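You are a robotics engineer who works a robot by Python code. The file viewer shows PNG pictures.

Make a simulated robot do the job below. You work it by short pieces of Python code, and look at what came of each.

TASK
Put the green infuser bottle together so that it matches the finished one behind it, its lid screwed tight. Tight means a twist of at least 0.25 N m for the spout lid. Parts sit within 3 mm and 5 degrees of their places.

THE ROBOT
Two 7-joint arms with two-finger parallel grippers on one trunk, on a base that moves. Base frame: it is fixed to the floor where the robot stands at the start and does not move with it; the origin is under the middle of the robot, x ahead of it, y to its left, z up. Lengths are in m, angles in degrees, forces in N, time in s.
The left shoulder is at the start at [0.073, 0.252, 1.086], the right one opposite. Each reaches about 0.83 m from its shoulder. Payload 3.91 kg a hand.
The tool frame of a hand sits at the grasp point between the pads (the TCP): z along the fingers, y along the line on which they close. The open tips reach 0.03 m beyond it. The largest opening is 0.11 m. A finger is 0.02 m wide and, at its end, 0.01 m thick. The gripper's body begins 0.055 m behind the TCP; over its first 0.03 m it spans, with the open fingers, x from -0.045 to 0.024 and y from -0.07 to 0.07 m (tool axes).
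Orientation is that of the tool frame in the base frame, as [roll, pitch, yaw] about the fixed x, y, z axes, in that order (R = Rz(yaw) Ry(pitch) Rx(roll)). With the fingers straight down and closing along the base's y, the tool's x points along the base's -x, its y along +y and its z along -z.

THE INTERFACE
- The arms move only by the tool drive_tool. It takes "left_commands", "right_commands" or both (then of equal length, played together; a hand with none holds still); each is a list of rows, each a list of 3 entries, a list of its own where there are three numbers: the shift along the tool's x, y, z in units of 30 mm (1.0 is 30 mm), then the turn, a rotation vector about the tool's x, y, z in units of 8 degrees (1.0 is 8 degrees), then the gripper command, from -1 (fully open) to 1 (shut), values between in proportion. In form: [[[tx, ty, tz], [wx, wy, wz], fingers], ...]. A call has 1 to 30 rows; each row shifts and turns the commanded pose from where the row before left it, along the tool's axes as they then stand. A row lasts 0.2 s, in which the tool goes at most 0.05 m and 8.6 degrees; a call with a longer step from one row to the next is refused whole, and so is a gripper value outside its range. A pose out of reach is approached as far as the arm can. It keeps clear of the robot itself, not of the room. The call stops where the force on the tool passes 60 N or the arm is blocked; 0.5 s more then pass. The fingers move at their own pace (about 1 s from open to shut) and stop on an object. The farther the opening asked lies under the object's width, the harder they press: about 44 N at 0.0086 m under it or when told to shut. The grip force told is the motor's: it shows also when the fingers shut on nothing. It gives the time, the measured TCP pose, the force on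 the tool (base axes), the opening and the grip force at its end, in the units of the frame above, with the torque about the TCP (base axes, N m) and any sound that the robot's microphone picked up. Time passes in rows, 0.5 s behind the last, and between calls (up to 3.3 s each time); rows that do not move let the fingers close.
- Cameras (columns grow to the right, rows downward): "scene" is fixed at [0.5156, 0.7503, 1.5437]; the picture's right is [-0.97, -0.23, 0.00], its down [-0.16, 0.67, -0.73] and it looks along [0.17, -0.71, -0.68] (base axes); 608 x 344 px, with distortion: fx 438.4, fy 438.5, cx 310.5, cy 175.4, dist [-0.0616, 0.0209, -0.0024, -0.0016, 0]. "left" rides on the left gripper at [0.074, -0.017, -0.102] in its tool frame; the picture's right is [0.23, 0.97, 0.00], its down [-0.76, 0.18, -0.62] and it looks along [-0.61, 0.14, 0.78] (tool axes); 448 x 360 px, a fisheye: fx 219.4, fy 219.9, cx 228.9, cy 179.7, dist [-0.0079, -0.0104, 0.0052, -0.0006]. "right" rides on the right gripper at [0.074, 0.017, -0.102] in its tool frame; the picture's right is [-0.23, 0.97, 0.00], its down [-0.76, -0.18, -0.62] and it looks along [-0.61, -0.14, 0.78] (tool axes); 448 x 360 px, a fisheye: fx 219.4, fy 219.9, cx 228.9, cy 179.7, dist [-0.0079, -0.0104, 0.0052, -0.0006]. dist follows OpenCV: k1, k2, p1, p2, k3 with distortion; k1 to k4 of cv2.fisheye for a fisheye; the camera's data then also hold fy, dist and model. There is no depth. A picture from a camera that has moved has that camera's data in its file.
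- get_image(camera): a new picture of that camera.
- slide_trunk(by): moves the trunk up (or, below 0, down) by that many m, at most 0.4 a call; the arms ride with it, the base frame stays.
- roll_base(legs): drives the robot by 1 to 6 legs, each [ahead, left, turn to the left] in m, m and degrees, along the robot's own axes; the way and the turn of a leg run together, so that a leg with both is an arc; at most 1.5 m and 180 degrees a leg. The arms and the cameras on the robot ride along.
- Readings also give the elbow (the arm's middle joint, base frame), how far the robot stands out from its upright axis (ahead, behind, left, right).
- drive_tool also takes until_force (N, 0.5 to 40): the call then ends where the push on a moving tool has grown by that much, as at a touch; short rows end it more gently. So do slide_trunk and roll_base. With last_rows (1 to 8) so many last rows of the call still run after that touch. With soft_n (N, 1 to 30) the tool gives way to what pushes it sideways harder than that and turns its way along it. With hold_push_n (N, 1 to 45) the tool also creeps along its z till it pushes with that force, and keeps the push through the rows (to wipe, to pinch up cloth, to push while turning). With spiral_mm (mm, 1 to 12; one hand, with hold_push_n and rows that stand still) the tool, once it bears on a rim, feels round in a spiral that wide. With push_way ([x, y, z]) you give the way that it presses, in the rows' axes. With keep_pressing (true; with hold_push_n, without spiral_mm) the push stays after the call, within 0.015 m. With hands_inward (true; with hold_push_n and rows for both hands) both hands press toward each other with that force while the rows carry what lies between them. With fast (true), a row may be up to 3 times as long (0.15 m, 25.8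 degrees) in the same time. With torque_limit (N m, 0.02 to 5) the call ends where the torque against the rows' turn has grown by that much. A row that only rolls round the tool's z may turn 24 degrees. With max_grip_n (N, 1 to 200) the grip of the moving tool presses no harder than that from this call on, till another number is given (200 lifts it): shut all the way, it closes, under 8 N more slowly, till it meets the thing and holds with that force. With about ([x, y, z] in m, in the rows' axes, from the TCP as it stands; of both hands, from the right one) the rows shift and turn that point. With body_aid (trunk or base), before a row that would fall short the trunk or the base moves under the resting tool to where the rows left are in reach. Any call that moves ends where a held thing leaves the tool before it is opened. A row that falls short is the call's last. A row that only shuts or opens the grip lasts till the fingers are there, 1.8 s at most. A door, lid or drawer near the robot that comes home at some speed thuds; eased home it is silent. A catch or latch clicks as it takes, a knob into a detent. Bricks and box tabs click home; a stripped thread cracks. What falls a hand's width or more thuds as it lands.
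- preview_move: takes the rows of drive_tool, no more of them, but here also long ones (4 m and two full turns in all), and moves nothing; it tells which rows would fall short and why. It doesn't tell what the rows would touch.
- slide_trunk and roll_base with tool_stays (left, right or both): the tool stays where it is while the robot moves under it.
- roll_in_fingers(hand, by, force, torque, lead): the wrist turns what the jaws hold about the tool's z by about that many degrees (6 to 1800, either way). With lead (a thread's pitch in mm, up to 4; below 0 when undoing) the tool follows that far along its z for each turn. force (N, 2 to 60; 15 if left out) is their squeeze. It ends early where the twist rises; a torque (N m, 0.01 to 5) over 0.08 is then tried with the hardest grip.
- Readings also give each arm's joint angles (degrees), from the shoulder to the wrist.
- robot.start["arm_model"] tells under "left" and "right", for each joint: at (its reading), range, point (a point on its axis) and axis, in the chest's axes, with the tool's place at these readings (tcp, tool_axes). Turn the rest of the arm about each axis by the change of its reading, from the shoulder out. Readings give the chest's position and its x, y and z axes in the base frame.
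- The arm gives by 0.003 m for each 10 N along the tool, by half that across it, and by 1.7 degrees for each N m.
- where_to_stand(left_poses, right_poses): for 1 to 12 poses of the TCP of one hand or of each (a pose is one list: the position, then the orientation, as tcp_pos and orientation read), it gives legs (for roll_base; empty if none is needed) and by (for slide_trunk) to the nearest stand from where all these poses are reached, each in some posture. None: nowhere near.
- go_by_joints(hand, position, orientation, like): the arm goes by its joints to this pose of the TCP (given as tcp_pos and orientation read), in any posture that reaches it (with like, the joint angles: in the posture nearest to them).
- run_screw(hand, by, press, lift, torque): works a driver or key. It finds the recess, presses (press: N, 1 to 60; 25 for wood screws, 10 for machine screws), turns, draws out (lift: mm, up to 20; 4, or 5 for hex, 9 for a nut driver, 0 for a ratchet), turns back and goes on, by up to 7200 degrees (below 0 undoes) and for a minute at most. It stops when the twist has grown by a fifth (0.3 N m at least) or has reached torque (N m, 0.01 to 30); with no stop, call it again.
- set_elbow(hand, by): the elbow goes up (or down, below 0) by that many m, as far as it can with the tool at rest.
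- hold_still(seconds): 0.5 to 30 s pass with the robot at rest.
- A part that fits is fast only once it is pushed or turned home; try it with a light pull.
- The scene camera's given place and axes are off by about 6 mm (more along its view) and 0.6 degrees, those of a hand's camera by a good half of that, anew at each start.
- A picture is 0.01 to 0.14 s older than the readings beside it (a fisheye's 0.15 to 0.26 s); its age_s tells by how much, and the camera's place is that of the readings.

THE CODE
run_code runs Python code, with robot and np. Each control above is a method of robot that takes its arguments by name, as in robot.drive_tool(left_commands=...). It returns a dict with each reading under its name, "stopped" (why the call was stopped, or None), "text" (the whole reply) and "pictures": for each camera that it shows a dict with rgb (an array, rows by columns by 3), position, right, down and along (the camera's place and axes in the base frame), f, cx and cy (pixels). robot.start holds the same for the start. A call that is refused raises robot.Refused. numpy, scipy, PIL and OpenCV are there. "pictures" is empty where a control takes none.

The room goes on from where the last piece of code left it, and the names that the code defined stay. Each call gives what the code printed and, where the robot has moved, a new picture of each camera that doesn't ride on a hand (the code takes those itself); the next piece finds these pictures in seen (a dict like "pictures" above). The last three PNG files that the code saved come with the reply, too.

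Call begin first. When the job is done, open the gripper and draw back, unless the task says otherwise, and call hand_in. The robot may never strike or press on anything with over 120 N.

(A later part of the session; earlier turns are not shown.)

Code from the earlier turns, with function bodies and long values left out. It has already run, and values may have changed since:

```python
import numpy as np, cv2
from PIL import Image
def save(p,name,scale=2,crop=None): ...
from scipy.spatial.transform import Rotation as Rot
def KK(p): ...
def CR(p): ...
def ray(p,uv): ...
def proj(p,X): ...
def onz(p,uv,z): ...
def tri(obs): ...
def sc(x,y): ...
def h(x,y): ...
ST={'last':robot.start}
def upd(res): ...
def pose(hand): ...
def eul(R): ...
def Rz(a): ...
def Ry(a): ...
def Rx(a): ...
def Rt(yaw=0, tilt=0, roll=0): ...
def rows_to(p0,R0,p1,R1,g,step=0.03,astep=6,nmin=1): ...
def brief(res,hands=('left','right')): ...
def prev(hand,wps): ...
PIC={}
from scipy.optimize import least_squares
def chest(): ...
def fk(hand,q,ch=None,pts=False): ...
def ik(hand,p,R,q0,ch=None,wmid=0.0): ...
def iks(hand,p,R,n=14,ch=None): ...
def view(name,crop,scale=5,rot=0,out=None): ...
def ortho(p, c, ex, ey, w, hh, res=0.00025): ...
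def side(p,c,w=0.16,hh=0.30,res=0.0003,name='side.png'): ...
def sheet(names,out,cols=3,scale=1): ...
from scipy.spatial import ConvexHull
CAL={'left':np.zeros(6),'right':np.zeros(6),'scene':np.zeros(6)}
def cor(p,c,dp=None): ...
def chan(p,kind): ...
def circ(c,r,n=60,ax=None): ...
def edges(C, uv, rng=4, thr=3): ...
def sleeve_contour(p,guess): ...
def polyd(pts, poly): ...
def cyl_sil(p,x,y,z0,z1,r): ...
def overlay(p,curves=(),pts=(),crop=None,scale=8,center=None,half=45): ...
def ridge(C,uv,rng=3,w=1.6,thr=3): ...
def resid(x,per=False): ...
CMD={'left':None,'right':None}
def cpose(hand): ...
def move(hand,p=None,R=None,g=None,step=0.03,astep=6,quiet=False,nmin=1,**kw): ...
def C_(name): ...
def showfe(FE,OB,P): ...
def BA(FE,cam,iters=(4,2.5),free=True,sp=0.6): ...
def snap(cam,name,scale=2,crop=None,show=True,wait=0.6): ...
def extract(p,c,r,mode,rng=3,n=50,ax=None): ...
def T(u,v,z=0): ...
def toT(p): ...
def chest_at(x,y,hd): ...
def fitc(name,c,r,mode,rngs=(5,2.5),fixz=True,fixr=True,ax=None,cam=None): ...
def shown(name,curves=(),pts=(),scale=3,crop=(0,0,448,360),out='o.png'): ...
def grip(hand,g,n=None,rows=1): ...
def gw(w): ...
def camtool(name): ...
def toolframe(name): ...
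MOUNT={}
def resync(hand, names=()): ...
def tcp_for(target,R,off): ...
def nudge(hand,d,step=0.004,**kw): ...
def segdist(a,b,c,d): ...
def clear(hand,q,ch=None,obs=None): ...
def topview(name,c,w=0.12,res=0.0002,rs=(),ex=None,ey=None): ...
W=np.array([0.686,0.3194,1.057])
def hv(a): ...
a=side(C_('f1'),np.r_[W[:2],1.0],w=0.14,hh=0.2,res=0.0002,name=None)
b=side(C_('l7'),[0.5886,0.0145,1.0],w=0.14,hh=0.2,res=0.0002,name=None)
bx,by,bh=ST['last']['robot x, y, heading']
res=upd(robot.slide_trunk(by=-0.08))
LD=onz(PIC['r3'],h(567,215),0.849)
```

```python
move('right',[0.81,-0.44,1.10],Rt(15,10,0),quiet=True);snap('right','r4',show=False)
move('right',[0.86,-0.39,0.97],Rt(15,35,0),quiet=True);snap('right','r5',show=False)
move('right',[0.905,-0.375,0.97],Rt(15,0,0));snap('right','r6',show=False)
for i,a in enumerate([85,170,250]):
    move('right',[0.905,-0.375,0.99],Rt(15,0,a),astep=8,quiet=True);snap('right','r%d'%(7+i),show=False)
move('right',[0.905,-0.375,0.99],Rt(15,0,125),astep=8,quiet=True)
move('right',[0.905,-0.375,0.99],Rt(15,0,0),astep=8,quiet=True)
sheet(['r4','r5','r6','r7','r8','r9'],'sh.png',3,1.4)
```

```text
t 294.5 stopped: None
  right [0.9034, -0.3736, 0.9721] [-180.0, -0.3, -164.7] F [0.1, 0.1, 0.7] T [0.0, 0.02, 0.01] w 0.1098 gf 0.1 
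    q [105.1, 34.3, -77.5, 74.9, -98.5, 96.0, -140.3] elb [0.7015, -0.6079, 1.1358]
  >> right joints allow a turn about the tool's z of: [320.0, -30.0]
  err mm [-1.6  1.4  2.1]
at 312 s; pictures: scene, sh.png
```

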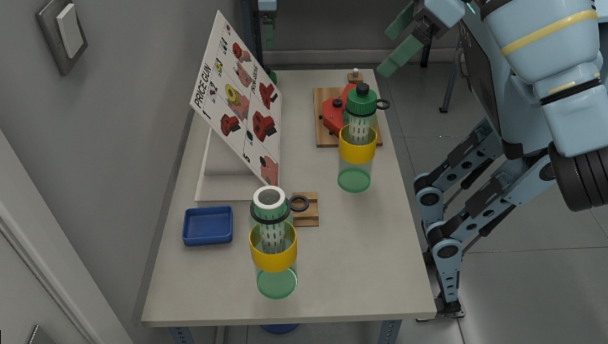

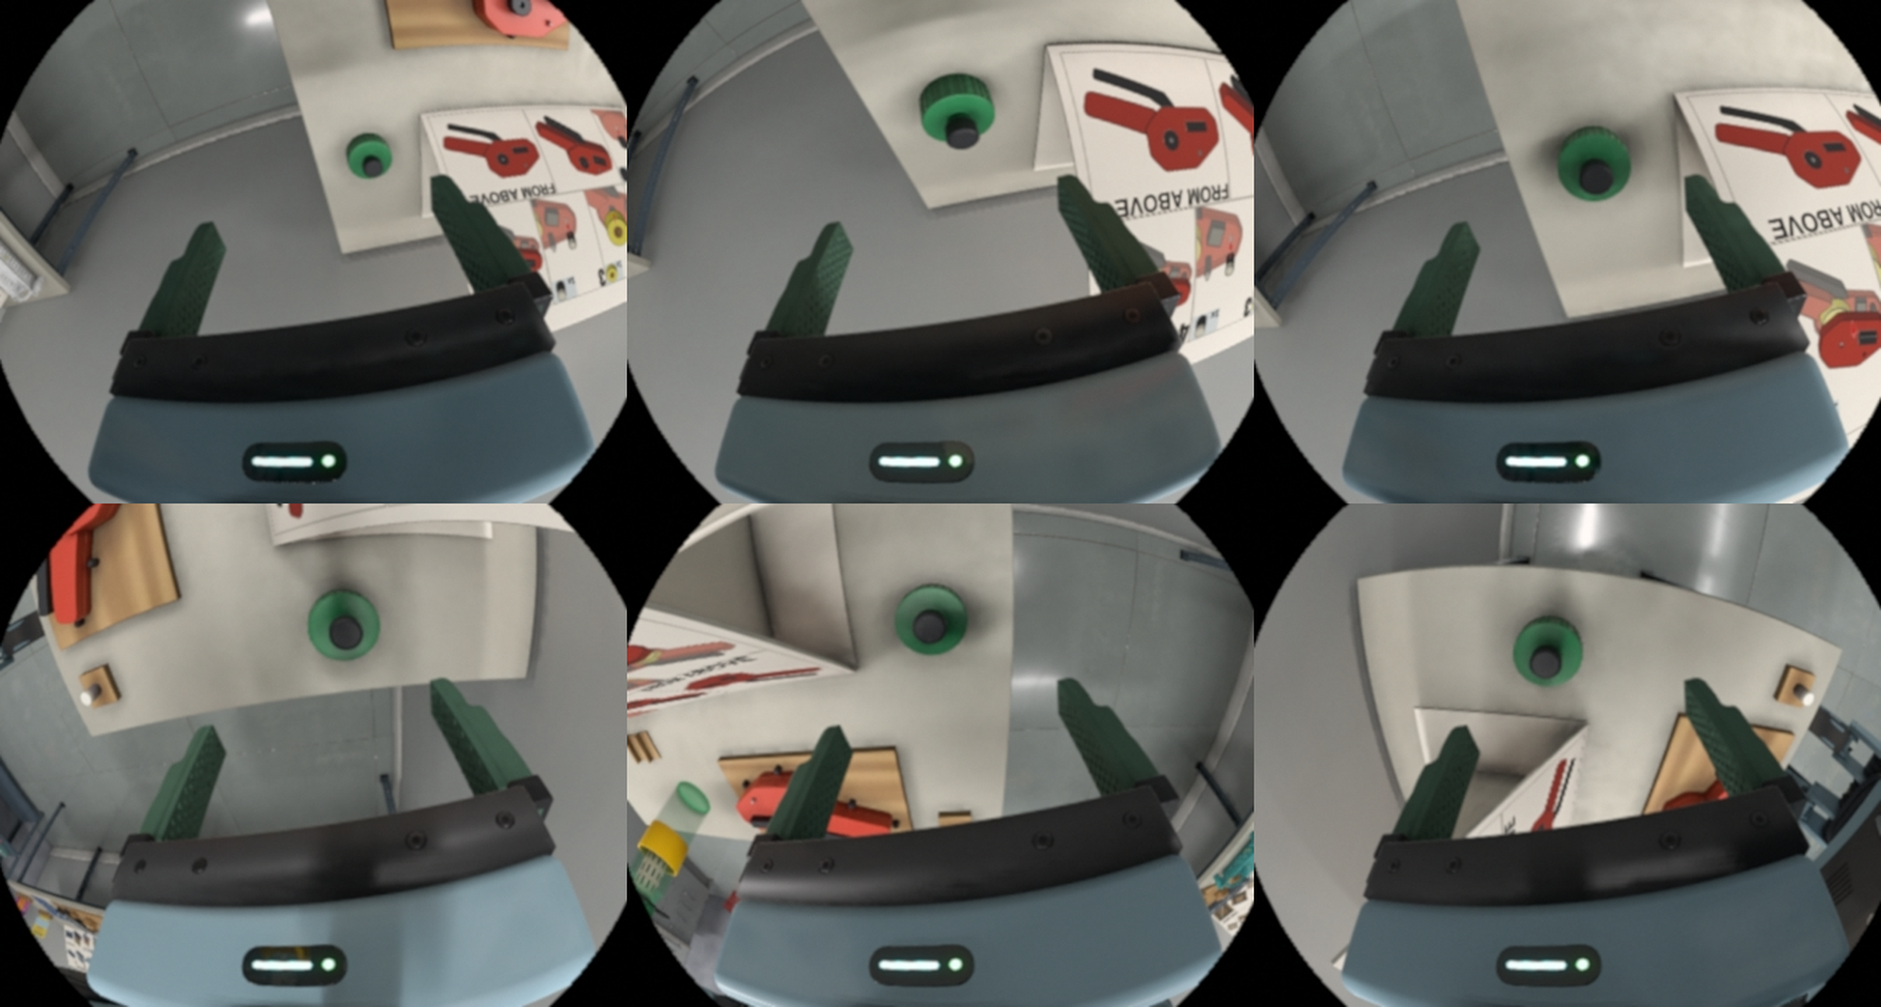

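```python
rn=['r3','r4','r5','r6','r7','r8','r9']
def shpt(i,x,y): return ((x-627.2*(i%3)+.5)/1.4-.5,(y-504*(i//3)+.5)/1.4-.5)
PT={'back':{'r3':h(521,307),'r4':shpt(0,342,253),'r5':shpt(1,930,208),'r6':shpt(2,1566,316),'r7':shpt(3,527,677),'r9':shpt(5,1358,577)},
    'front':{'r7':shpt(3,92,736),'r9':shpt(5,1840,650),'r0':h(198,356)},
    'sign':{'r4':shpt(0,419,113),'r5':shpt(1,1046,45),'r6':shpt(2,1675,93),'r7':shpt(3,277,544),'r8':shpt(4,857,667),'r9':shpt(5,1587,721)}}
def lid_sil(p,x,y,z0,z1,r):
    P=cyl_sil(p,x,y,z0,z1,r);H=ConvexHull(P);v=P[H.vertices];v=np.vstack([v,v[:1]]);s=np.r_[0,np.cumsum(np.linalg.norm(np.diff(v,axis=0),axis=1))];t=np.linspace(0,s[-1],60,endpoint=False)
    return np.c_[np.interp(t,s,v[:,0]),np.interp(t,s,v[:,1])]
def lid_edges(p,c,rng,z0=0.823,z1=0.849,r=0.0295,dz=0.021):
    uv=lid_sil(p,c[0],c[1],z0,z1,r);im=p['rgb'].astype(float)
    e,n,ok=edges(-im[...,0],uv,rng)
    sp=cyl_sil(p,c[0],c[1],z1,z1+dz,0.0125);ok&=polyd(e,sp)>3
    return e[ok]
sc_=np.array([1e-3]*3+[.01]*3)
X0={k:tri([(PIC[n],uv) for n,uv in v.items()])[0] for k,v in PT.items()};print(X0)
x=np.r_[np.zeros(6),914.5,-362,849,29.5,np.concatenate(list(X0.values()))*1000,np.zeros(3*len(rn))]
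def cams(x):
    P={n:cor(PIC[n],x[:6]*sc_,x[19+3*i:22+3*i]*1e-3) for i,n in enumerate(rn)};P['r0']=cor(PIC['r0'],x[:6]*sc_);return P
for rng in (6,3,2):
    P=cams(x);LE={n:lid_edges(P[n],x[6:8]/1000,rng,0.823,x[8]/1000,x[9]/1000) for n in rn}
    def f(x,per=False):
        P=cams(x);out=[polyd(LE[n],cyl_sil(P[n],x[6]/1000,x[7]/1000,0.823,x[8]/1000,x[9]/1000))*0.7 for n in rn]
        for j,(k,v) in enumerate(PT.items()):
            out.append(np.concatenate([proj(P[n],x[10+3*j:13+3*j]/1000)-uv for n,uv in v.items()])*0.8)
        if per:return out
        return np.r_[np.concatenate(out),x[:3]/3,x[3:6]/0.6,x[19:]/0.6,(x[12]-823)/1.5,(x[15]-823)/1.5]
    x=least_squares(f,x,loss='soft_l1',f_scale=0.5,max_nfev=25).x
print('cal',x[:6],'lid',x[6:10],x[10:19],x[19:].reshape(-1,3));print([round(float(np.median(np.abs(o))),2) for o in f(x,True)])
CAL['right']=x[:6]*sc_;LD=x[6:9]/1000;P=cams(x)
Image.fromarray(np.hstack([overlay(P[n],[circ(LD,x[9]/1000),circ(np.r_[LD[:2],0.823],x[9]/1000)],[LE[n]],center=proj(P[n],LD),scale=4,half=36) for n in rn[1:]])).save('o.png')
ns=[n for n in rn if 'tcp' in PIC[n]]
MOUNT['right']=(Rot.from_matrix([PIC[n]['tcp'][1].T@CR(PIC[n]) for n in ns]).mean().as_matrix(),np.mean([PIC[n]['tcp'][1].T@(PIC[n]['position']-PIC[n]['tcp'][0]) for n in ns],0));print(MOUNT['right'][0].T,MOUNT['right'][1])
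```

```text
{'back': array([ 1.1285, -0.3754,  0.8243]), 'front': array([ 0.6146, -0.5134,  0.8224]), 'sign': array([ 0.8567, -0.2971,  0.8292])}
cal [-0.1178 -3.2229 -2.2688 -0.1669  0.4845  0.0311] lid [ 918.8905 -357.0553  846.1666   29.4888] [1128.8187 -373.6039  822.2643  616.6013 -513.6704  822.5211  855.7608 -294.1399  821.465 ] [[-0.0674  0.4059  0.0862]
 [ 0.0244 -0.7052 -0.0375]
 [ 0.0942  0.4019  0.2715]
 [ 0.0956 -0.0161  0.215 ]
 [-0.6924  0.8484 -0.4845]
 [-0.2614 -0.5418  0.0796]
 [ 1.8869 -0.2828 -0.1661]]
[0.11, 0.08, 0.07, 0.14, 0.14, 0.08, 0.08, 0.45, 0.13, 0.37]
[[-0.2276  0.9738  0.0013]
 [-0.7621 -0.1773 -0.6227]
 [-0.6061 -0.1427  0.7825]] [ 0.0738  0.0176 -0.101 ]
at 312 s; pictures: o.png
```

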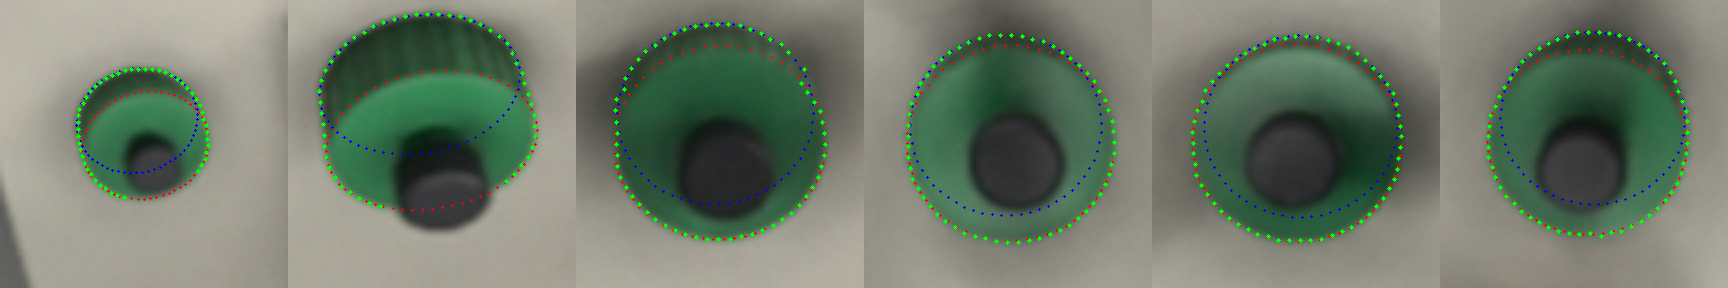

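```python
RL=Rt(15,0,270)
move('right',[0.912,-0.368,0.99],Rt(15,0,135),astep=8,quiet=True)
move('right',[LD[0],LD[1],0.99],RL,astep=8,g=gw(0.08),quiet=True)
move('right',[LD[0],LD[1],0.905],RL,step=0.015,until_force=4)
snap('right','r10',show=False);tp,tR=toolframe('r10')
def fitlid(name,c,z0,z1,r=0.0295,freez=False):
    p=C_(name);c=np.array(c[:2],float);dz=0
    for rng in (5,2.5):
        e=lid_edges(p,c,rng,z0+dz,z1+dz,r)
        s=least_squares(lambda x:np.r_[polyd(e,cyl_sil(p,c[0]+x[0]/1000,c[1]+x[1]/1000,z0+dz+x[2]/1000,z1+dz+x[2]/1000,r)),x[2]*(0.05 if freez else 100)],np.zeros(3),loss='soft_l1',f_scale=0.3);c=c+s.x[:2]/1000;dz+=s.x[2]/1000
    return c,dz,round(float(np.median(np.abs(s.fun))),2),e
c=fitlid('r10',LD,0.823,0.8465);print(tp,c[:3],fitlid('r10',LD,0.823,0.8465,freez=True)[:3])
shown('r10',[circ(np.r_[c[0],0.8465],0.0295)],[c[3]],scale=2)
```

```text
t 322.9 stopped: None
  right [0.9167, -0.3567, 0.9067] [-179.9, 0.0, -75.0] F [-0.5, -1.2, -1.1] T [-0.01, -0.03, -0.02] w 0.08 gf 0.1 
    q [93.7, 27.8, -66.8, 67.4, -111.3, 95.4, 125.5] elb [0.7023, -0.5781, 1.0779]
  >> right joints allow a turn about the tool's z of: [50.0, -300.0]
  err mm [-2.2  0.4  1.7]
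[ 0.9156 -0.3554  0.9068] (array([ 0.9186, -0.3569]), np.float64(-2.627323579596077e-08), 0.12) (array([ 0.9186, -0.3569]), np.float64(2.7951107515731443e-05), 0.11)
at 324 s; pictures: scene, o.png
```

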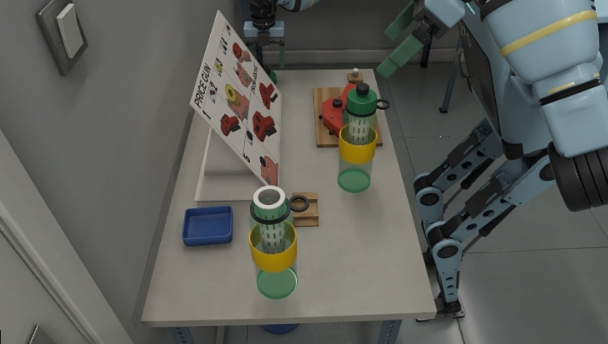

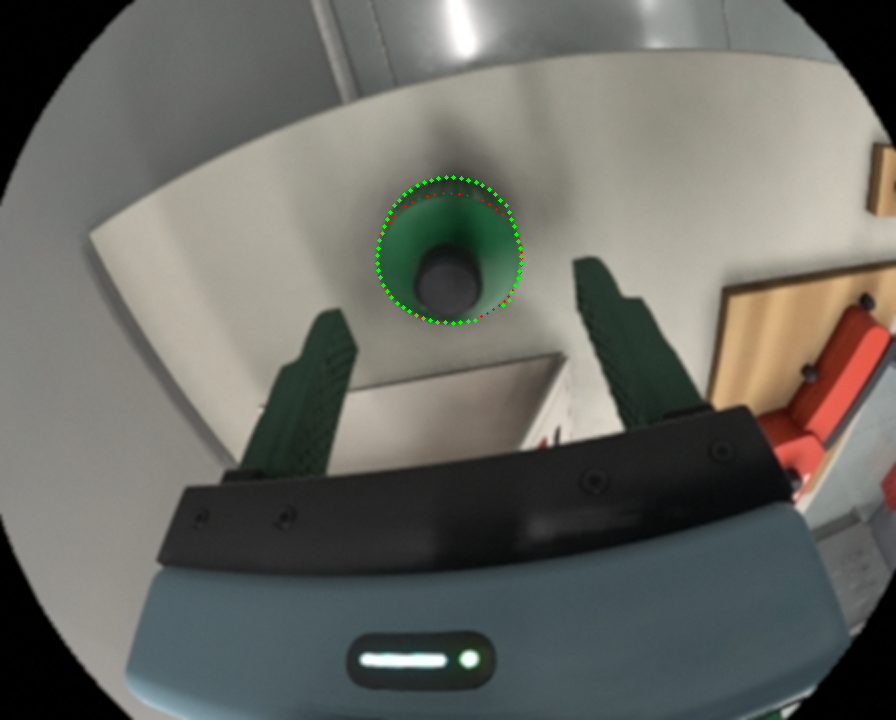

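```python
nudge('right',[0.0027,-0.001,-0.048],step=0.006,until_force=3)
snap('right','r11',show=False);tp,tR=toolframe('r11')
c=fitlid('r11',LD,0.823,0.8465,freez=True);print(tp,c[:3],tR.T@(np.r_[c[0],0.823+c[1]]-tp))
shown('r11',[circ(np.r_[c[0],0.8465+c[1]],0.0295)],[c[3]],scale=5,crop=(130,60,330,230))
```

```text
t 325.9 stopped: None
  right [0.9205, -0.3586, 0.8585] [-179.9, 0.0, -75.0] F [0.3, -0.8, -0.5] T [-0.01, 0.02, 0.01] w 0.08 gf 0.0 
    q [90.4, 26.3, -68.1, 62.9, -113.3, 90.1, 123.1] elb [0.6955, -0.5682, 1.0588]
  >> right joints allow a turn about the tool's z of: [50.0, -290.0]
  err mm [-1.1 -0.5  1.5]
[ 0.9197 -0.3581  0.8582] (array([ 0.9186, -0.3582]), np.float64(-0.0001815339304156783), 0.2) [-0.0002  0.001   0.0353]
at 327 s; pictures: scene, o.png
```

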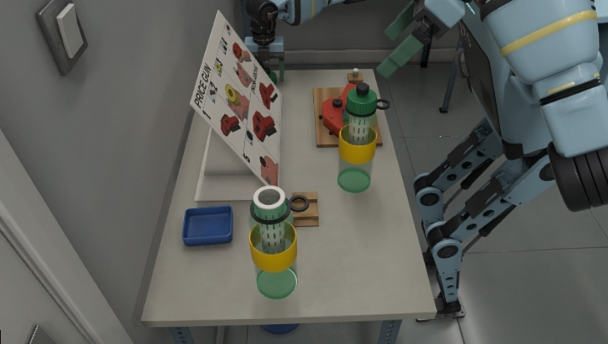

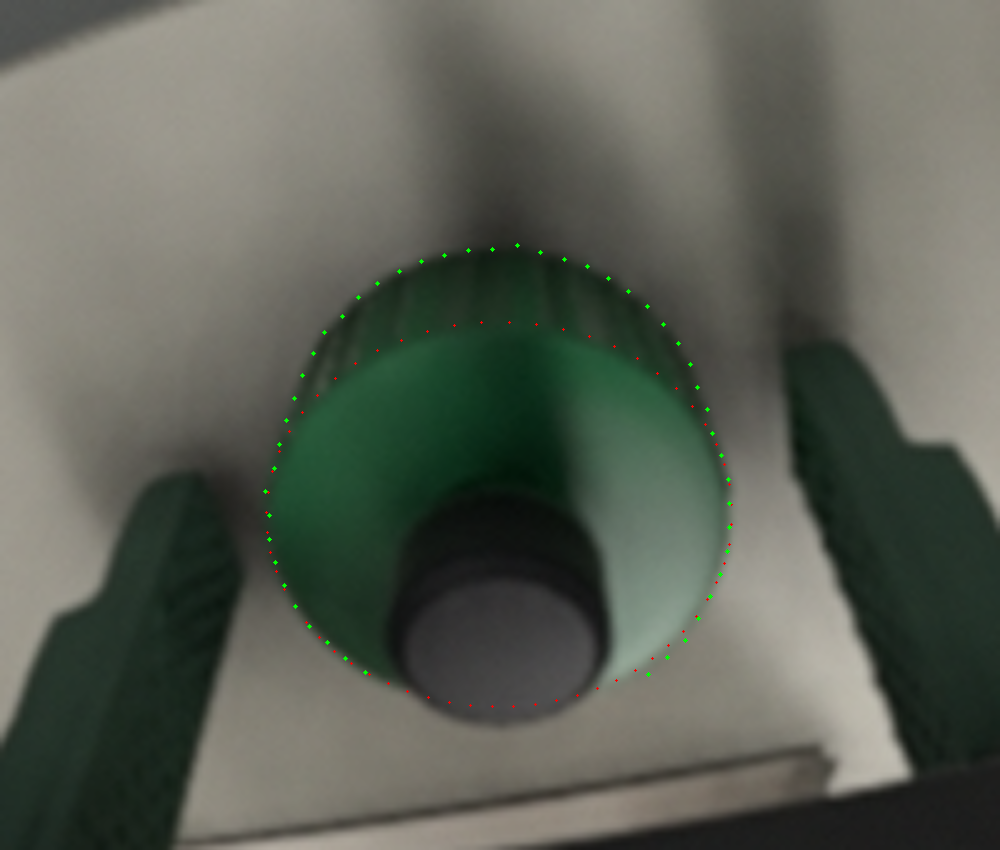

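```python
nudge('right',[-0.001,0.0002,0],quiet=True)
grip('right',1.0,25)
snap('right','r12',show=False);print(toolframe('r12')[0])
nudge('right',[0,0,0.05],step=0.01)
snap('right','r13',show=False);tp,tR=toolframe('r13')
c=fitlid('r13',tp,tp[2]-0.0353,tp[2]-0.0353+0.0245,freez=True);print(tp,c[:3],tR.T@(np.r_[c[0],tp[2]-0.0353+c[1]]-tp))
Image.fromarray(np.hstack([overlay(PIC['r12'],crop=(150,80,310,220),scale=5),overlay(C_('r13'),[circ(np.r_[c[0],tp[2]-0.0108+c[1]],0.0295)],[c[3]],crop=(150,80,310,220),scale=5)])).save('o.png')
move('right',[0.90,-0.39,1.02],RL,step=0.02,quiet=True)
move('right',[0.83,-0.43,1.13],Rt(15,0,160),astep=8,quiet=True)
move('right',[0.75,-0.47,1.20],Rt(15,15,40),astep=8)
```

```text
t 328.5 stopped: None
  right [0.9176, -0.3576, 0.8587] [-179.9, 0.0, -75.0] F [0.2, 0.5, 0.5] T [0.01, 0.01, 0.0] w 0.0577 gf 21.5 
    q [90.3, 26.4, -68.1, 63.4, -113.3, 90.2, 123.4] elb [0.6941, -0.57, 1.0593]
  >> right joints allow a turn about the tool's z of: [50.0, -290.0]
[ 0.918  -0.3584  0.8592]
t 330.7 stopped: None
  right [0.9202, -0.3579, 0.9077] [-179.9, 0.0, -75.0] F [-0.1, -0.5, -1.6] T [-0.03, 0.02, -0.01] w 0.0577 gf 22.1 
    q [94.0, 27.7, -66.7, 66.7, -111.3, 95.5, 124.9] elb [0.7007, -0.575, 1.0793]
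  >> right joints allow a turn about the tool's z of: [50.0, -300.0]
  err mm [-0.4 -0.   0.7]
[ 0.9181 -0.3579  0.9076] (array([ 0.9174, -0.359 ]), np.float64(0.0007517406669197101), 0.37) [0.0009 0.0011 0.0345]
t 339.7 stopped: None
  right [0.7465, -0.4706, 1.2016] [169.9, 11.4, 153.9] F [0.3, 1.1, -1.6] T [-0.02, -0.03, -0.01] w 0.0577 gf 21.4 
    q [136.8, 61.3, -77.7, 117.0, -76.9, 105.4, -81.5] elb [0.615, -0.7451, 1.2538]
  >> right joints allow a turn about the tool's z of: [250.0, -90.0]
  err mm [-3.5 -0.6  1.6]
at 340 s; pictures: scene, o.png
```

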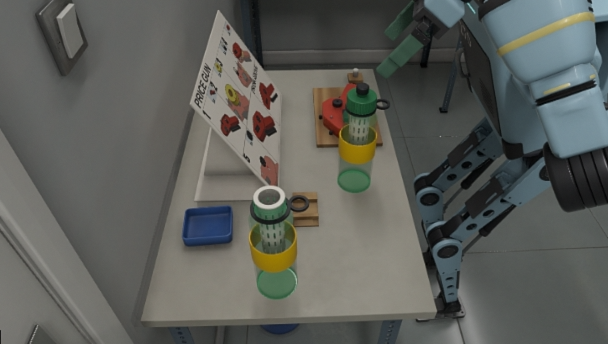

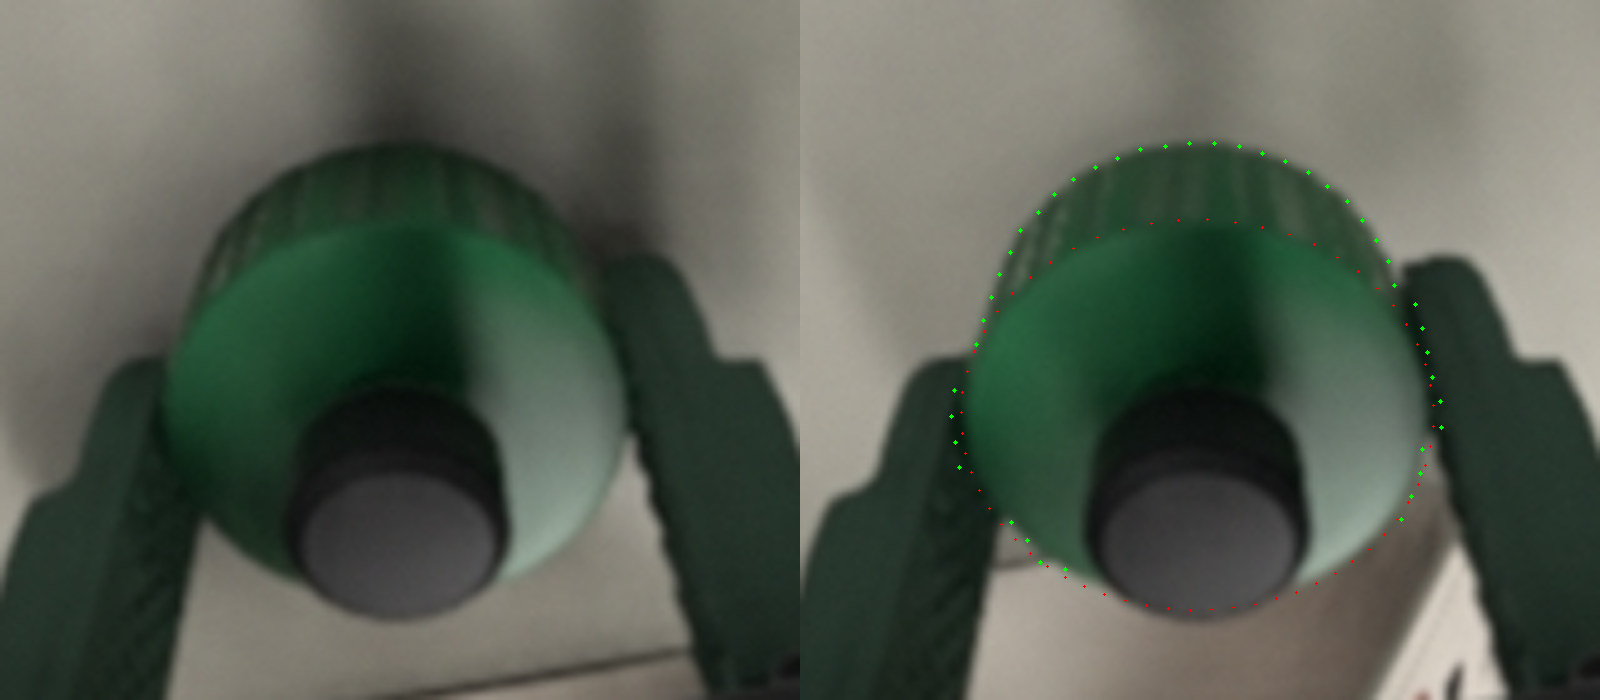

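```python
res=upd(robot.slide_trunk(by=0.04));CMD['left']=None;CMD['right']=None;print(res['chest position'],res['left_tcp_pos'],res['right_tcp_pos'],res['right_elbow'],res['left_elbow'])
B=T(-0.25,0.13);print(B);ch=chest_at(B[0],B[1],5)
for hd_,P,R in [('right',[0.686,0.319,1.10],Rt(5,0,0)),('right',[0.686,0.319,1.07],Rt(5,0,0)),('left',[0.686,0.319,0.99],Rt(-35,90,180)),('left',[0.686,0.319,0.99],Rt(-20,90,180)),('left',[0.845,0.364,1.0],Rt(-20,90,180))]:
    print(hd_,P);iks(hd_,P,R,8,ch)
```

```text
[0.2805, -0.2941, 1.219] [0.5294, 0.1423, 1.2876] [0.7492, -0.4696, 1.241] [0.6336, -0.7256, 1.25] [0.2735, 0.2849, 1.2105]
[0.1119 0.3716 0.    ]
right [0.686, 0.319, 1.1]
[ 121.   18. -100.   72.  -76.   89. -128.] margin 26 elbow [0.4951 0.0765 1.2861]
[119.  18. -97.  72. 102. -91.  53.] margin 24 elbow [0.4967 0.0755 1.278 ]
right [0.686, 0.319, 1.07]
[ 118.   19.  -99.   73.  -79.   87. -127.] margin 28 elbow [0.4982 0.0742 1.2684]
[116.  19. -96.  73.  99. -89.  53.] margin 26 elbow [0.4994 0.0731 1.2596]
left [0.686, 0.319, 0.99]
[ 69.  14. -80.  89. -38. -32. -88.] margin 37 elbow [0.3887 0.7011 1.0139]
[ 70.  14. -81.  89. 141.  33.  94.] margin 23 elbow [0.3917 0.7022 1.0182]
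[  34.  -13.  -27.   89. -153.   23.  -28.] margin 10 elbow [0.2577 0.5505 0.9136]
[ 34. -14. -25.  89.  29. -24. 147.] margin 9 elbow [0.2536 0.5416 0.9144]
left [0.686, 0.319, 0.99]
[ 65.   8. -77.  88. -39. -50. -94.] margin 31 elbow [0.3797 0.6649 0.9933]
[ 55.   5. -65.  88. 138.  43.  74.] margin 26 elbow [0.3459 0.6449 0.958 ]
left [0.845, 0.364, 1.0]
[ 79.  -1. -75.  48. -51. -24. -69.] margin 22 elbow [0.4281 0.6152 1.0611]
[ 73.  -4. -60.  48. 125.  19.  99.] margin 19 elbow [0.4138 0.6022 1.0373]
[ 60. -22.  -7.  48.  39.  -6. 130.] margin 1 elbow [0.3707 0.5165 1.0087]
[  60.  -23.   -6.   48. -137.    6.  -55.] margin 0 elbow [0.37   0.514  1.0092]
at 341 s; pictures: scene
```

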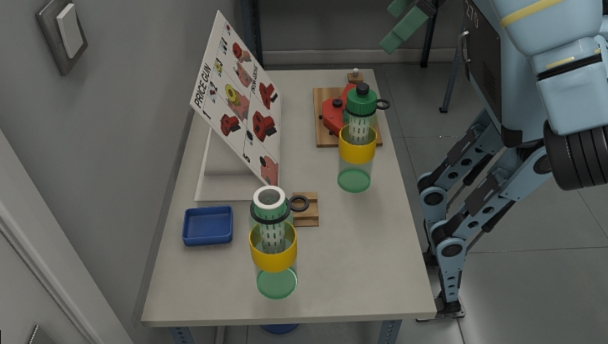

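```python
bx,by,bh=ST['last']['robot x, y, heading'];print(toT([bx,by,0]))
d=Rz(-bh)@(T(-0.30,0.13)-[bx,by,0]);print(d)
res=upd(robot.roll_base(legs=[[float(d[0]),float(d[1]),0],[0,0,5-bh]]));brief(res);print(res['robot x, y, heading'])
bx,by,bh=ST['last']['robot x, y, heading'];d=Rz(-bh)@(T(-0.255,0.13)-[bx,by,0]);print(d)
res=upd(robot.roll_base(legs=[[float(d[0]),float(d[1]),0]]));brief(res);print(res['robot x, y, heading'],res['chest position'])
CMD['left']=None;CMD['right']=None
```

```text
[-0.284  -0.5579  0.    ]
[-0.0112  0.688   0.    ]
t 348.0 stopped: None
  left [0.419, 0.7261, 1.2896] [179.7, 35.2, 169.7] F [-0.5, -0.4, 0.4] T [0.01, 0.01, -0.01] w 0.1098 gf 0.1 
    q [94.7, 69.2, -23.2, 124.8, 95.5, -110.1, 36.3] elb [0.1968, 0.9148, 1.2122]
  right [0.5197, 0.0844, 1.2397] [170.3, 11.5, 143.1] F [-0.4, -0.2, -0.4] T [0.02, 0.01, 0.0] w 0.0577 gf 21.5 
    q [113.1, 55.7, -57.0, 114.0, -84.4, 115.3, -81.6] elb [0.3538, -0.1495, 1.2523]
[0.0645, 0.344, 4.7]
[0.0445 0.0227 0.    ]
t 349.5 stopped: None
  left [0.4613, 0.7518, 1.2898] [179.7, 35.3, 169.6] F [-0.1, -0.5, 0.4] T [0.0, -0.02, 0.04] w 0.1098 gf 0.0 
    q [94.6, 69.2, -23.2, 124.8, 95.5, -110.0, 36.3] elb [0.2415, 0.9392, 1.2158]
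  right [0.5614, 0.1105, 1.2413] [170.2, 11.5, 143.2] F [0.4, -0.2, -0.5] T [0.02, 0.0, 0.01] w 0.0577 gf 21.6 
    q [113.1, 55.8, -57.0, 114.0, -84.4, 115.3, -81.6] elb [0.4006, -0.1213, 1.2495]
[0.1126, 0.3713, 4.5] [0.1328, 0.3711, 1.22]
at 350 s; pictures: scene
```

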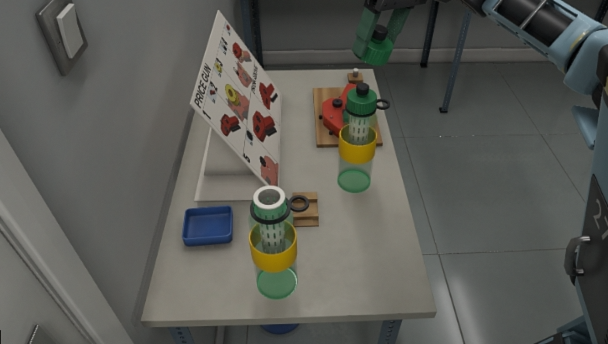

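```python
RH=Rt(-35,90,180);hh=hv(-35)
wps=[([0.53,0.58,1.12],Rt(-25,55,60)),([0.55,0.48,1.03],Rt(-35,80,150)),(np.r_[W[:2],0.988]-0.12*hh,RH)]
r_=prev('left',wps)
if 'every row' in r_['text']:
    for p_,R_ in wps: move('left',p_,R_)
    snap('left','g1',show=False)
    c=fitc('g1',np.r_[W[:2],0.964],0.0388,'yrim',fixz=False);print(c[:3],toolframe('g1')[0])
    shown('g1',[circ(c[0],0.0388),circ(np.r_[c[0][:2],1.0605],0.0242),circ(np.r_[c[0][:2],0.825],0.0388)],scale=2)
```

```text
11 rows: left hand would fall short: row 3, 4, 5, 6, 7 (row 3: joint 4 at its end (1 is at the shoulder); short by 0.011 m and 3.0 degrees; another posture of the arm reaches the last pose; with body_aid the robot looks for a place from which the rows are in reach)
at 350 s; pictures: scene
```

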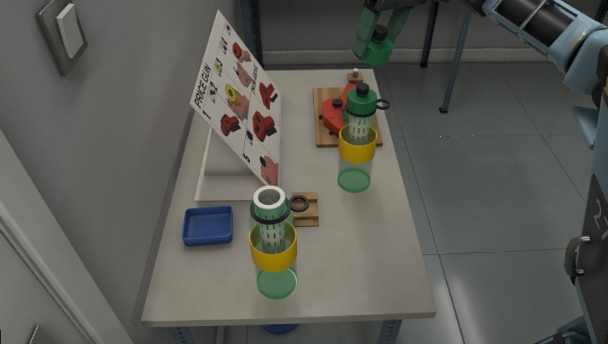

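```python
wps=[([0.60,0.62,1.17],Rt(-20,45,50)),([0.62,0.50,1.06],Rt(-35,70,130)),(np.r_[W[:2],0.988]-0.12*hh,RH)]
r_=prev('left',wps)
if 'every row' in r_['text']:
    for p_,R_ in wps: move('left',p_,R_)
    snap('left','g1',show=False)
    c=fitc('g1',np.r_[W[:2],0.964],0.0388,'yrim',fixz=False);print(c[:3],toolframe('g1')[0])
    shown('g1',[circ(c[0],0.0388),circ(np.r_[c[0][:2],1.0605],0.0242),circ(np.r_[c[0][:2],0.825],0.0388)],scale=2)
```

```text
11 rows: every row is in reach
t 352.1 stopped: None
  left [0.6008, 0.6209, 1.1682] [142.8, 27.0, 100.9] F [-0.1, -0.3, 0.6] T [-0.04, 0.02, -0.01] w 0.1098 gf 0.0 
    q [83.4, 51.3, -43.8, 123.7, 64.0, -85.1, -14.1] elb [0.3279, 0.8888, 1.1468]
  >> left joints allow a turn about the tool's z of: [160.0, -200.0]
  err mm [ 0.8  0.9 -1.8]
t 355.7 stopped: None
  left [0.6205, 0.5, 1.0599] [115.5, -37.1, 39.2] F [0.0, -0.3, -0.1] T [0.01, 0.02, 0.01] w 0.1098 gf 0.0 
    q [75.5, 48.5, -70.9, 124.2, 21.8, -41.1, -77.7] elb [0.3233, 0.8708, 1.0968]
  >> left joints allow a turn about the tool's z of: [180.0, -240.0]
  err mm [ 0.5  0.  -0.1]
t 358.0 stopped: None
  left [0.5882, 0.3859, 0.9868] [158.4, -89.7, -13.1] F [-1.3, 0.0, 0.3] T [0.0, -0.01, 0.02] w 0.1098 gf 0.2 
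    q [59.2, 30.5, -79.3, 114.0, -40.0, -39.3, -93.5] elb [0.3263, 0.7856, 0.9959]
  >> left joints allow a turn about the tool's z of: [130.0, -230.0]
  err mm [ 0.5 -2.3 -1.2]
(array([0.6859, 0.3225, 0.9651]), 0.0388, 0.18) [0.5897 0.3882 0.9865]
at 359 s; pictures: scene, o.png
```

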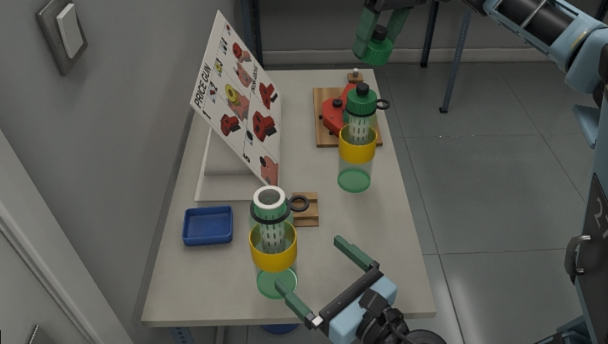

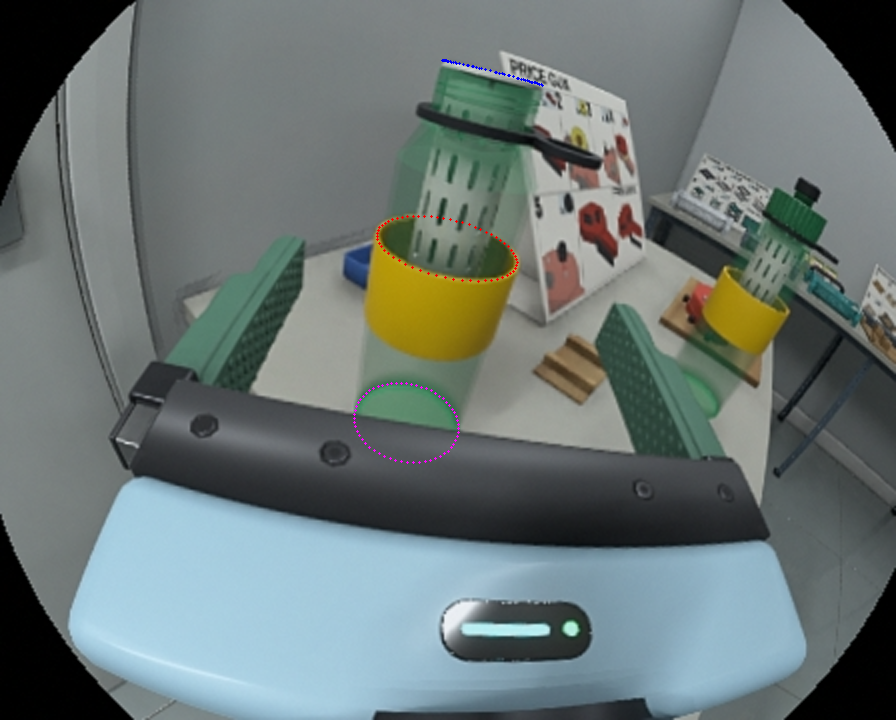

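```python
tp,tR=toolframe('g1');d=c[0]-tp;d[2]=0.002
nudge('left',d-0.006*hh,step=0.008,until_force=2.5)
snap('left','g2',show=False);tp,tR=toolframe('g2')
c=fitc('g2',np.r_[W[:2],0.964],0.0388,'yrim',fixz=False);print(c[:3],tp,tR.T@(c[0]-tp))
shown('g2',[circ(c[0],0.0388),circ(np.r_[c[0][:2],1.0605],0.0242)],scale=2)
```

```text
t 364.1 stopped: None
  left [0.6784, 0.3267, 0.9895] [143.4, -89.6, 1.7] F [0.1, -0.8, -0.1] T [0.0, -0.01, -0.03] w 0.1098 gf 0.0 
    q [66.9, 16.2, -78.1, 92.5, -37.3, -32.5, -91.1] elb [0.3781, 0.7108, 1.0073]
  >> left joints allow a turn about the tool's z of: [140.0, -190.0]
  err mm [-0.5  0.7 -0.5]
(array([0.6865, 0.3193, 0.9647]), 0.0388, 0.2) [0.6772 0.3255 0.9882] [-0.0234 -0.0004  0.0113]
at 365 s; pictures: scene, o.png
```

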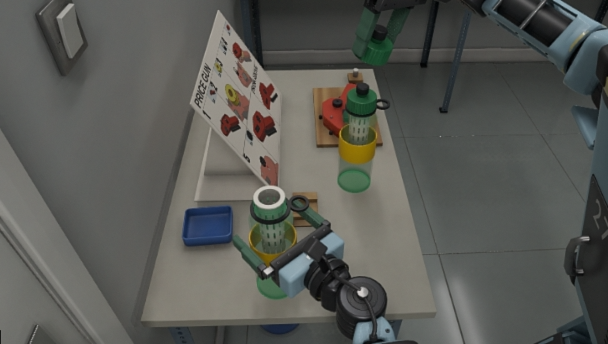

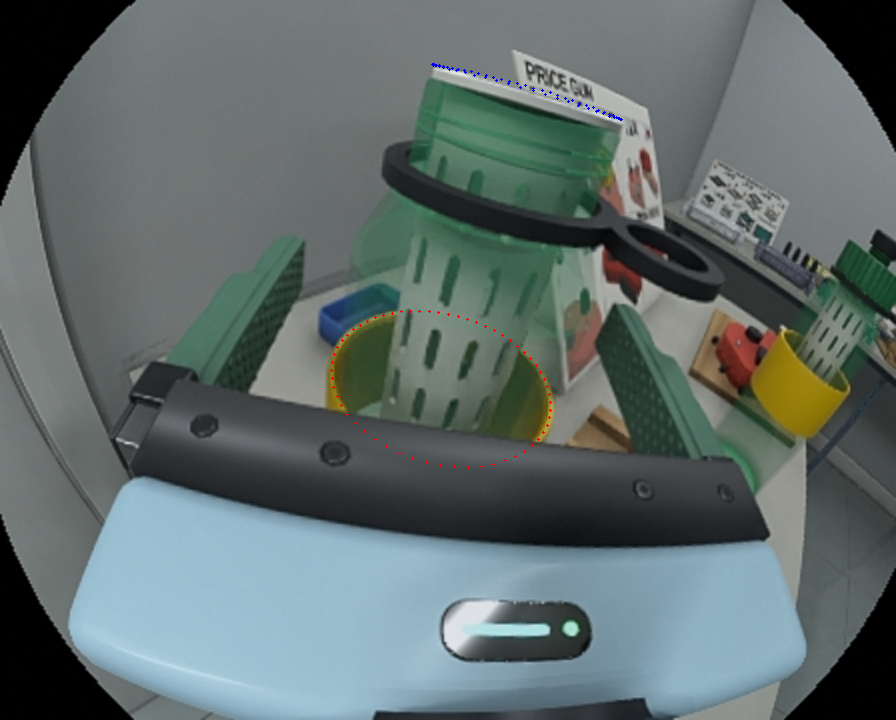

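```python
nudge('left',0.003*hh,quiet=True)
grip('left',gw(0.078));grip('left',1.0,30)
snap('left','g3',show=False);tp,tR=toolframe('g3');print('left mean F',ST['last'].get('left_mean force'))
c=fitc('g3',np.r_[W[:2],0.964],0.0388,'yrim',fixz=False);print(c[:3],tp,tR.T@(c[0]-tp))
W=np.array([0.686,0.3194,1.057])
RC=Rt(15,0,0)
r_=prev('right',[([0.64,0.25,1.19],Rt(10,5,10)),([0.686,0.3194,1.15],RC),([0.686,0.3194,1.07],RC)])
if 'every row' in r_['text']:
    move('right',[0.64,0.25,1.19],Rt(10,5,10),quiet=True)
    move('right',[0.686,0.3194,1.15],RC,step=0.015)
    snap('right','r14',show=False)
    shown('r14',[circ(W+[0,0,0.0035],0.0242),circ(W-[0,0,0.021],0.032),circ(W-[0,0,0.093],0.0388)],scale=5,crop=(130,20,330,230))
```

```text
t 367.9 stopped: None
  left [0.6804, 0.3237, 0.9885] [140.4, -89.7, 4.7] F [0.4, 0.9, 0.8] T [0.03, -0.01, -0.03] w 0.0799 gf 0.1 
    q [66.9, 15.6, -77.9, 91.5, -37.7, -32.0, -90.8] elb [0.381, 0.7061, 1.0071]
  >> left joints allow a turn about the tool's z of: [140.0, -190.0]
t 369.5 stopped: None
  left [0.6804, 0.3237, 0.9885] [139.2, -89.6, 5.9] F [-0.3, 1.0, 0.2] T [0.01, 0.01, 0.0] w 0.0719 gf 25.7 
    q [67.0, 15.6, -77.9, 91.5, -37.6, -32.0, -90.8] elb [0.381, 0.7061, 1.0071]
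  >> left joints allow a turn about the tool's z of: [140.0, -190.0]
left mean F [0.09, 0.01, 0.01]
(array([0.6864, 0.3192, 0.9656]), 0.0388, 0.47) [0.6794 0.3243 0.9887] [-0.0231  0.0001  0.0087]
6 rows: every row is in reach
t 373.9 stopped: None
  right [0.6873, 0.3196, 1.1507] [-179.9, 0.0, -164.9] F [0.1, -0.1, -0.1] T [0.0, 0.02, 0.03] w 0.0577 gf 21.5 
    q [117.5, 16.5, -84.2, 68.3, -84.1, 101.7, -137.5] elb [0.5001, 0.0834, 1.2751]
  >> right joints allow a turn about the tool's z of: [310.0, -30.0]
  err mm [1.3 0.2 0.7]
at 374 s; pictures: scene, o.png
```

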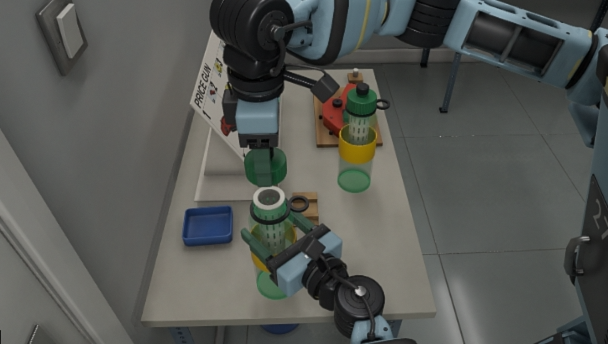

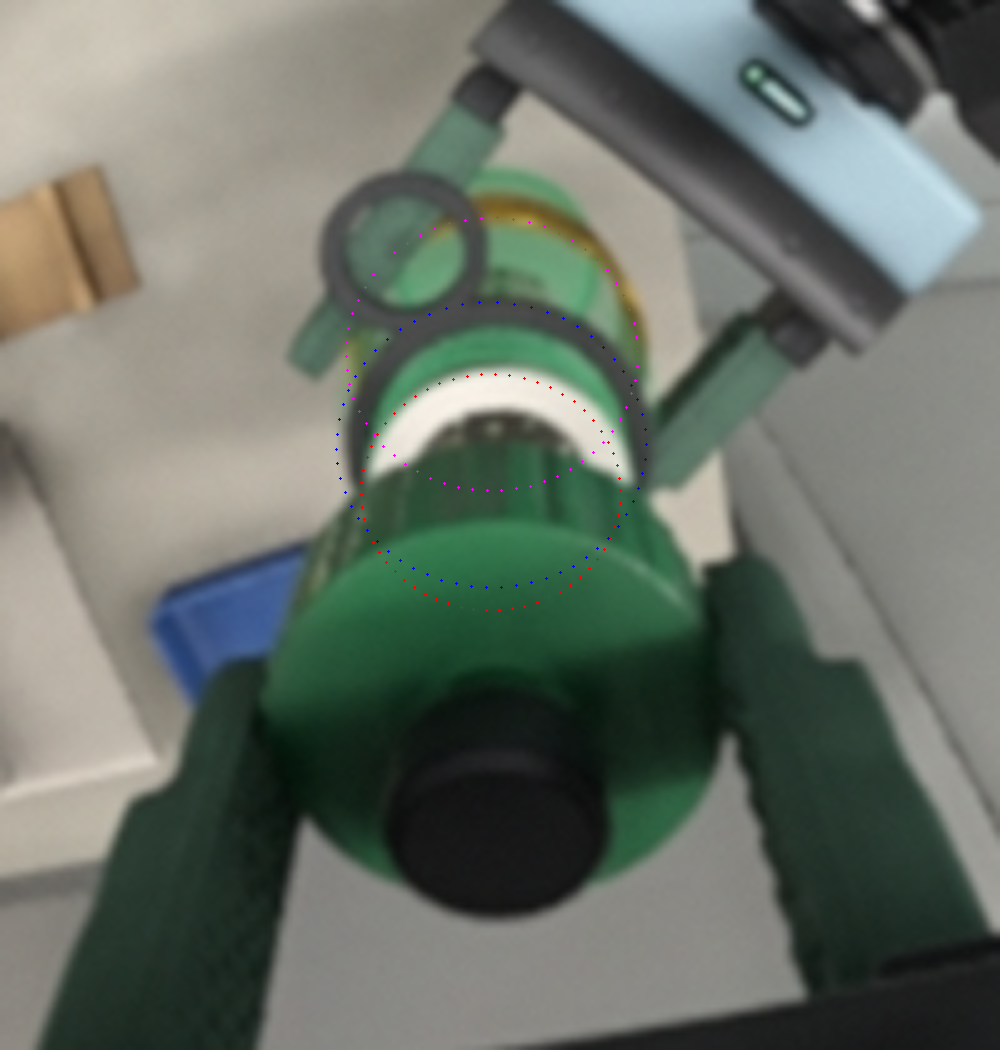

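```python
nudge('right',[-0.0015,0,-0.050],step=0.005,until_force=2.5)
def lidviews(tag):
    snap('right','r'+tag,show=False);snap('left','g'+tag,show=False,wait=0);snap('scene','S'+tag,show=False,wait=0)
    tp,tR=toolframe('r'+tag);print('right tcp',tp,'F',ST['last'].get('right_mean force'),'left F',ST['last'].get('left_mean force'))
    a=side(C_('g'+tag),np.r_[W[:2],1.05],w=0.11,hh=0.07,res=0.0001,name='side.png')
    Image.fromarray(np.hstack([overlay(C_('r'+tag),[circ(W-[0,0,0.021],0.032)],crop=(160,60,300,200),scale=5),overlay(PIC['S'+tag],crop=(235,160,305,230),scale=10)])).save('o.png')
lidviews('20')
```

```text
t 377.0 stopped: None
  right [0.6856, 0.3191, 1.1007] [-179.9, 0.0, -165.0] F [0.2, 0.3, -0.8] T [0.04, 0.0, -0.03] w 0.0577 gf 21.9 
    q [113.2, 18.0, -85.8, 72.0, -86.6, 97.5, -135.9] elb [0.5053, 0.0733, 1.2492]
  >> right joints allow a turn about the tool's z of: [310.0, -30.0]
  err mm [ 1.1 -0.3  0.7]
right tcp [0.6844 0.3195 1.1011] F [0.04, -0.33, -0.52] left F [0.26, -0.01, -1.98]
at 378 s; pictures: scene, side.png, o.png
```

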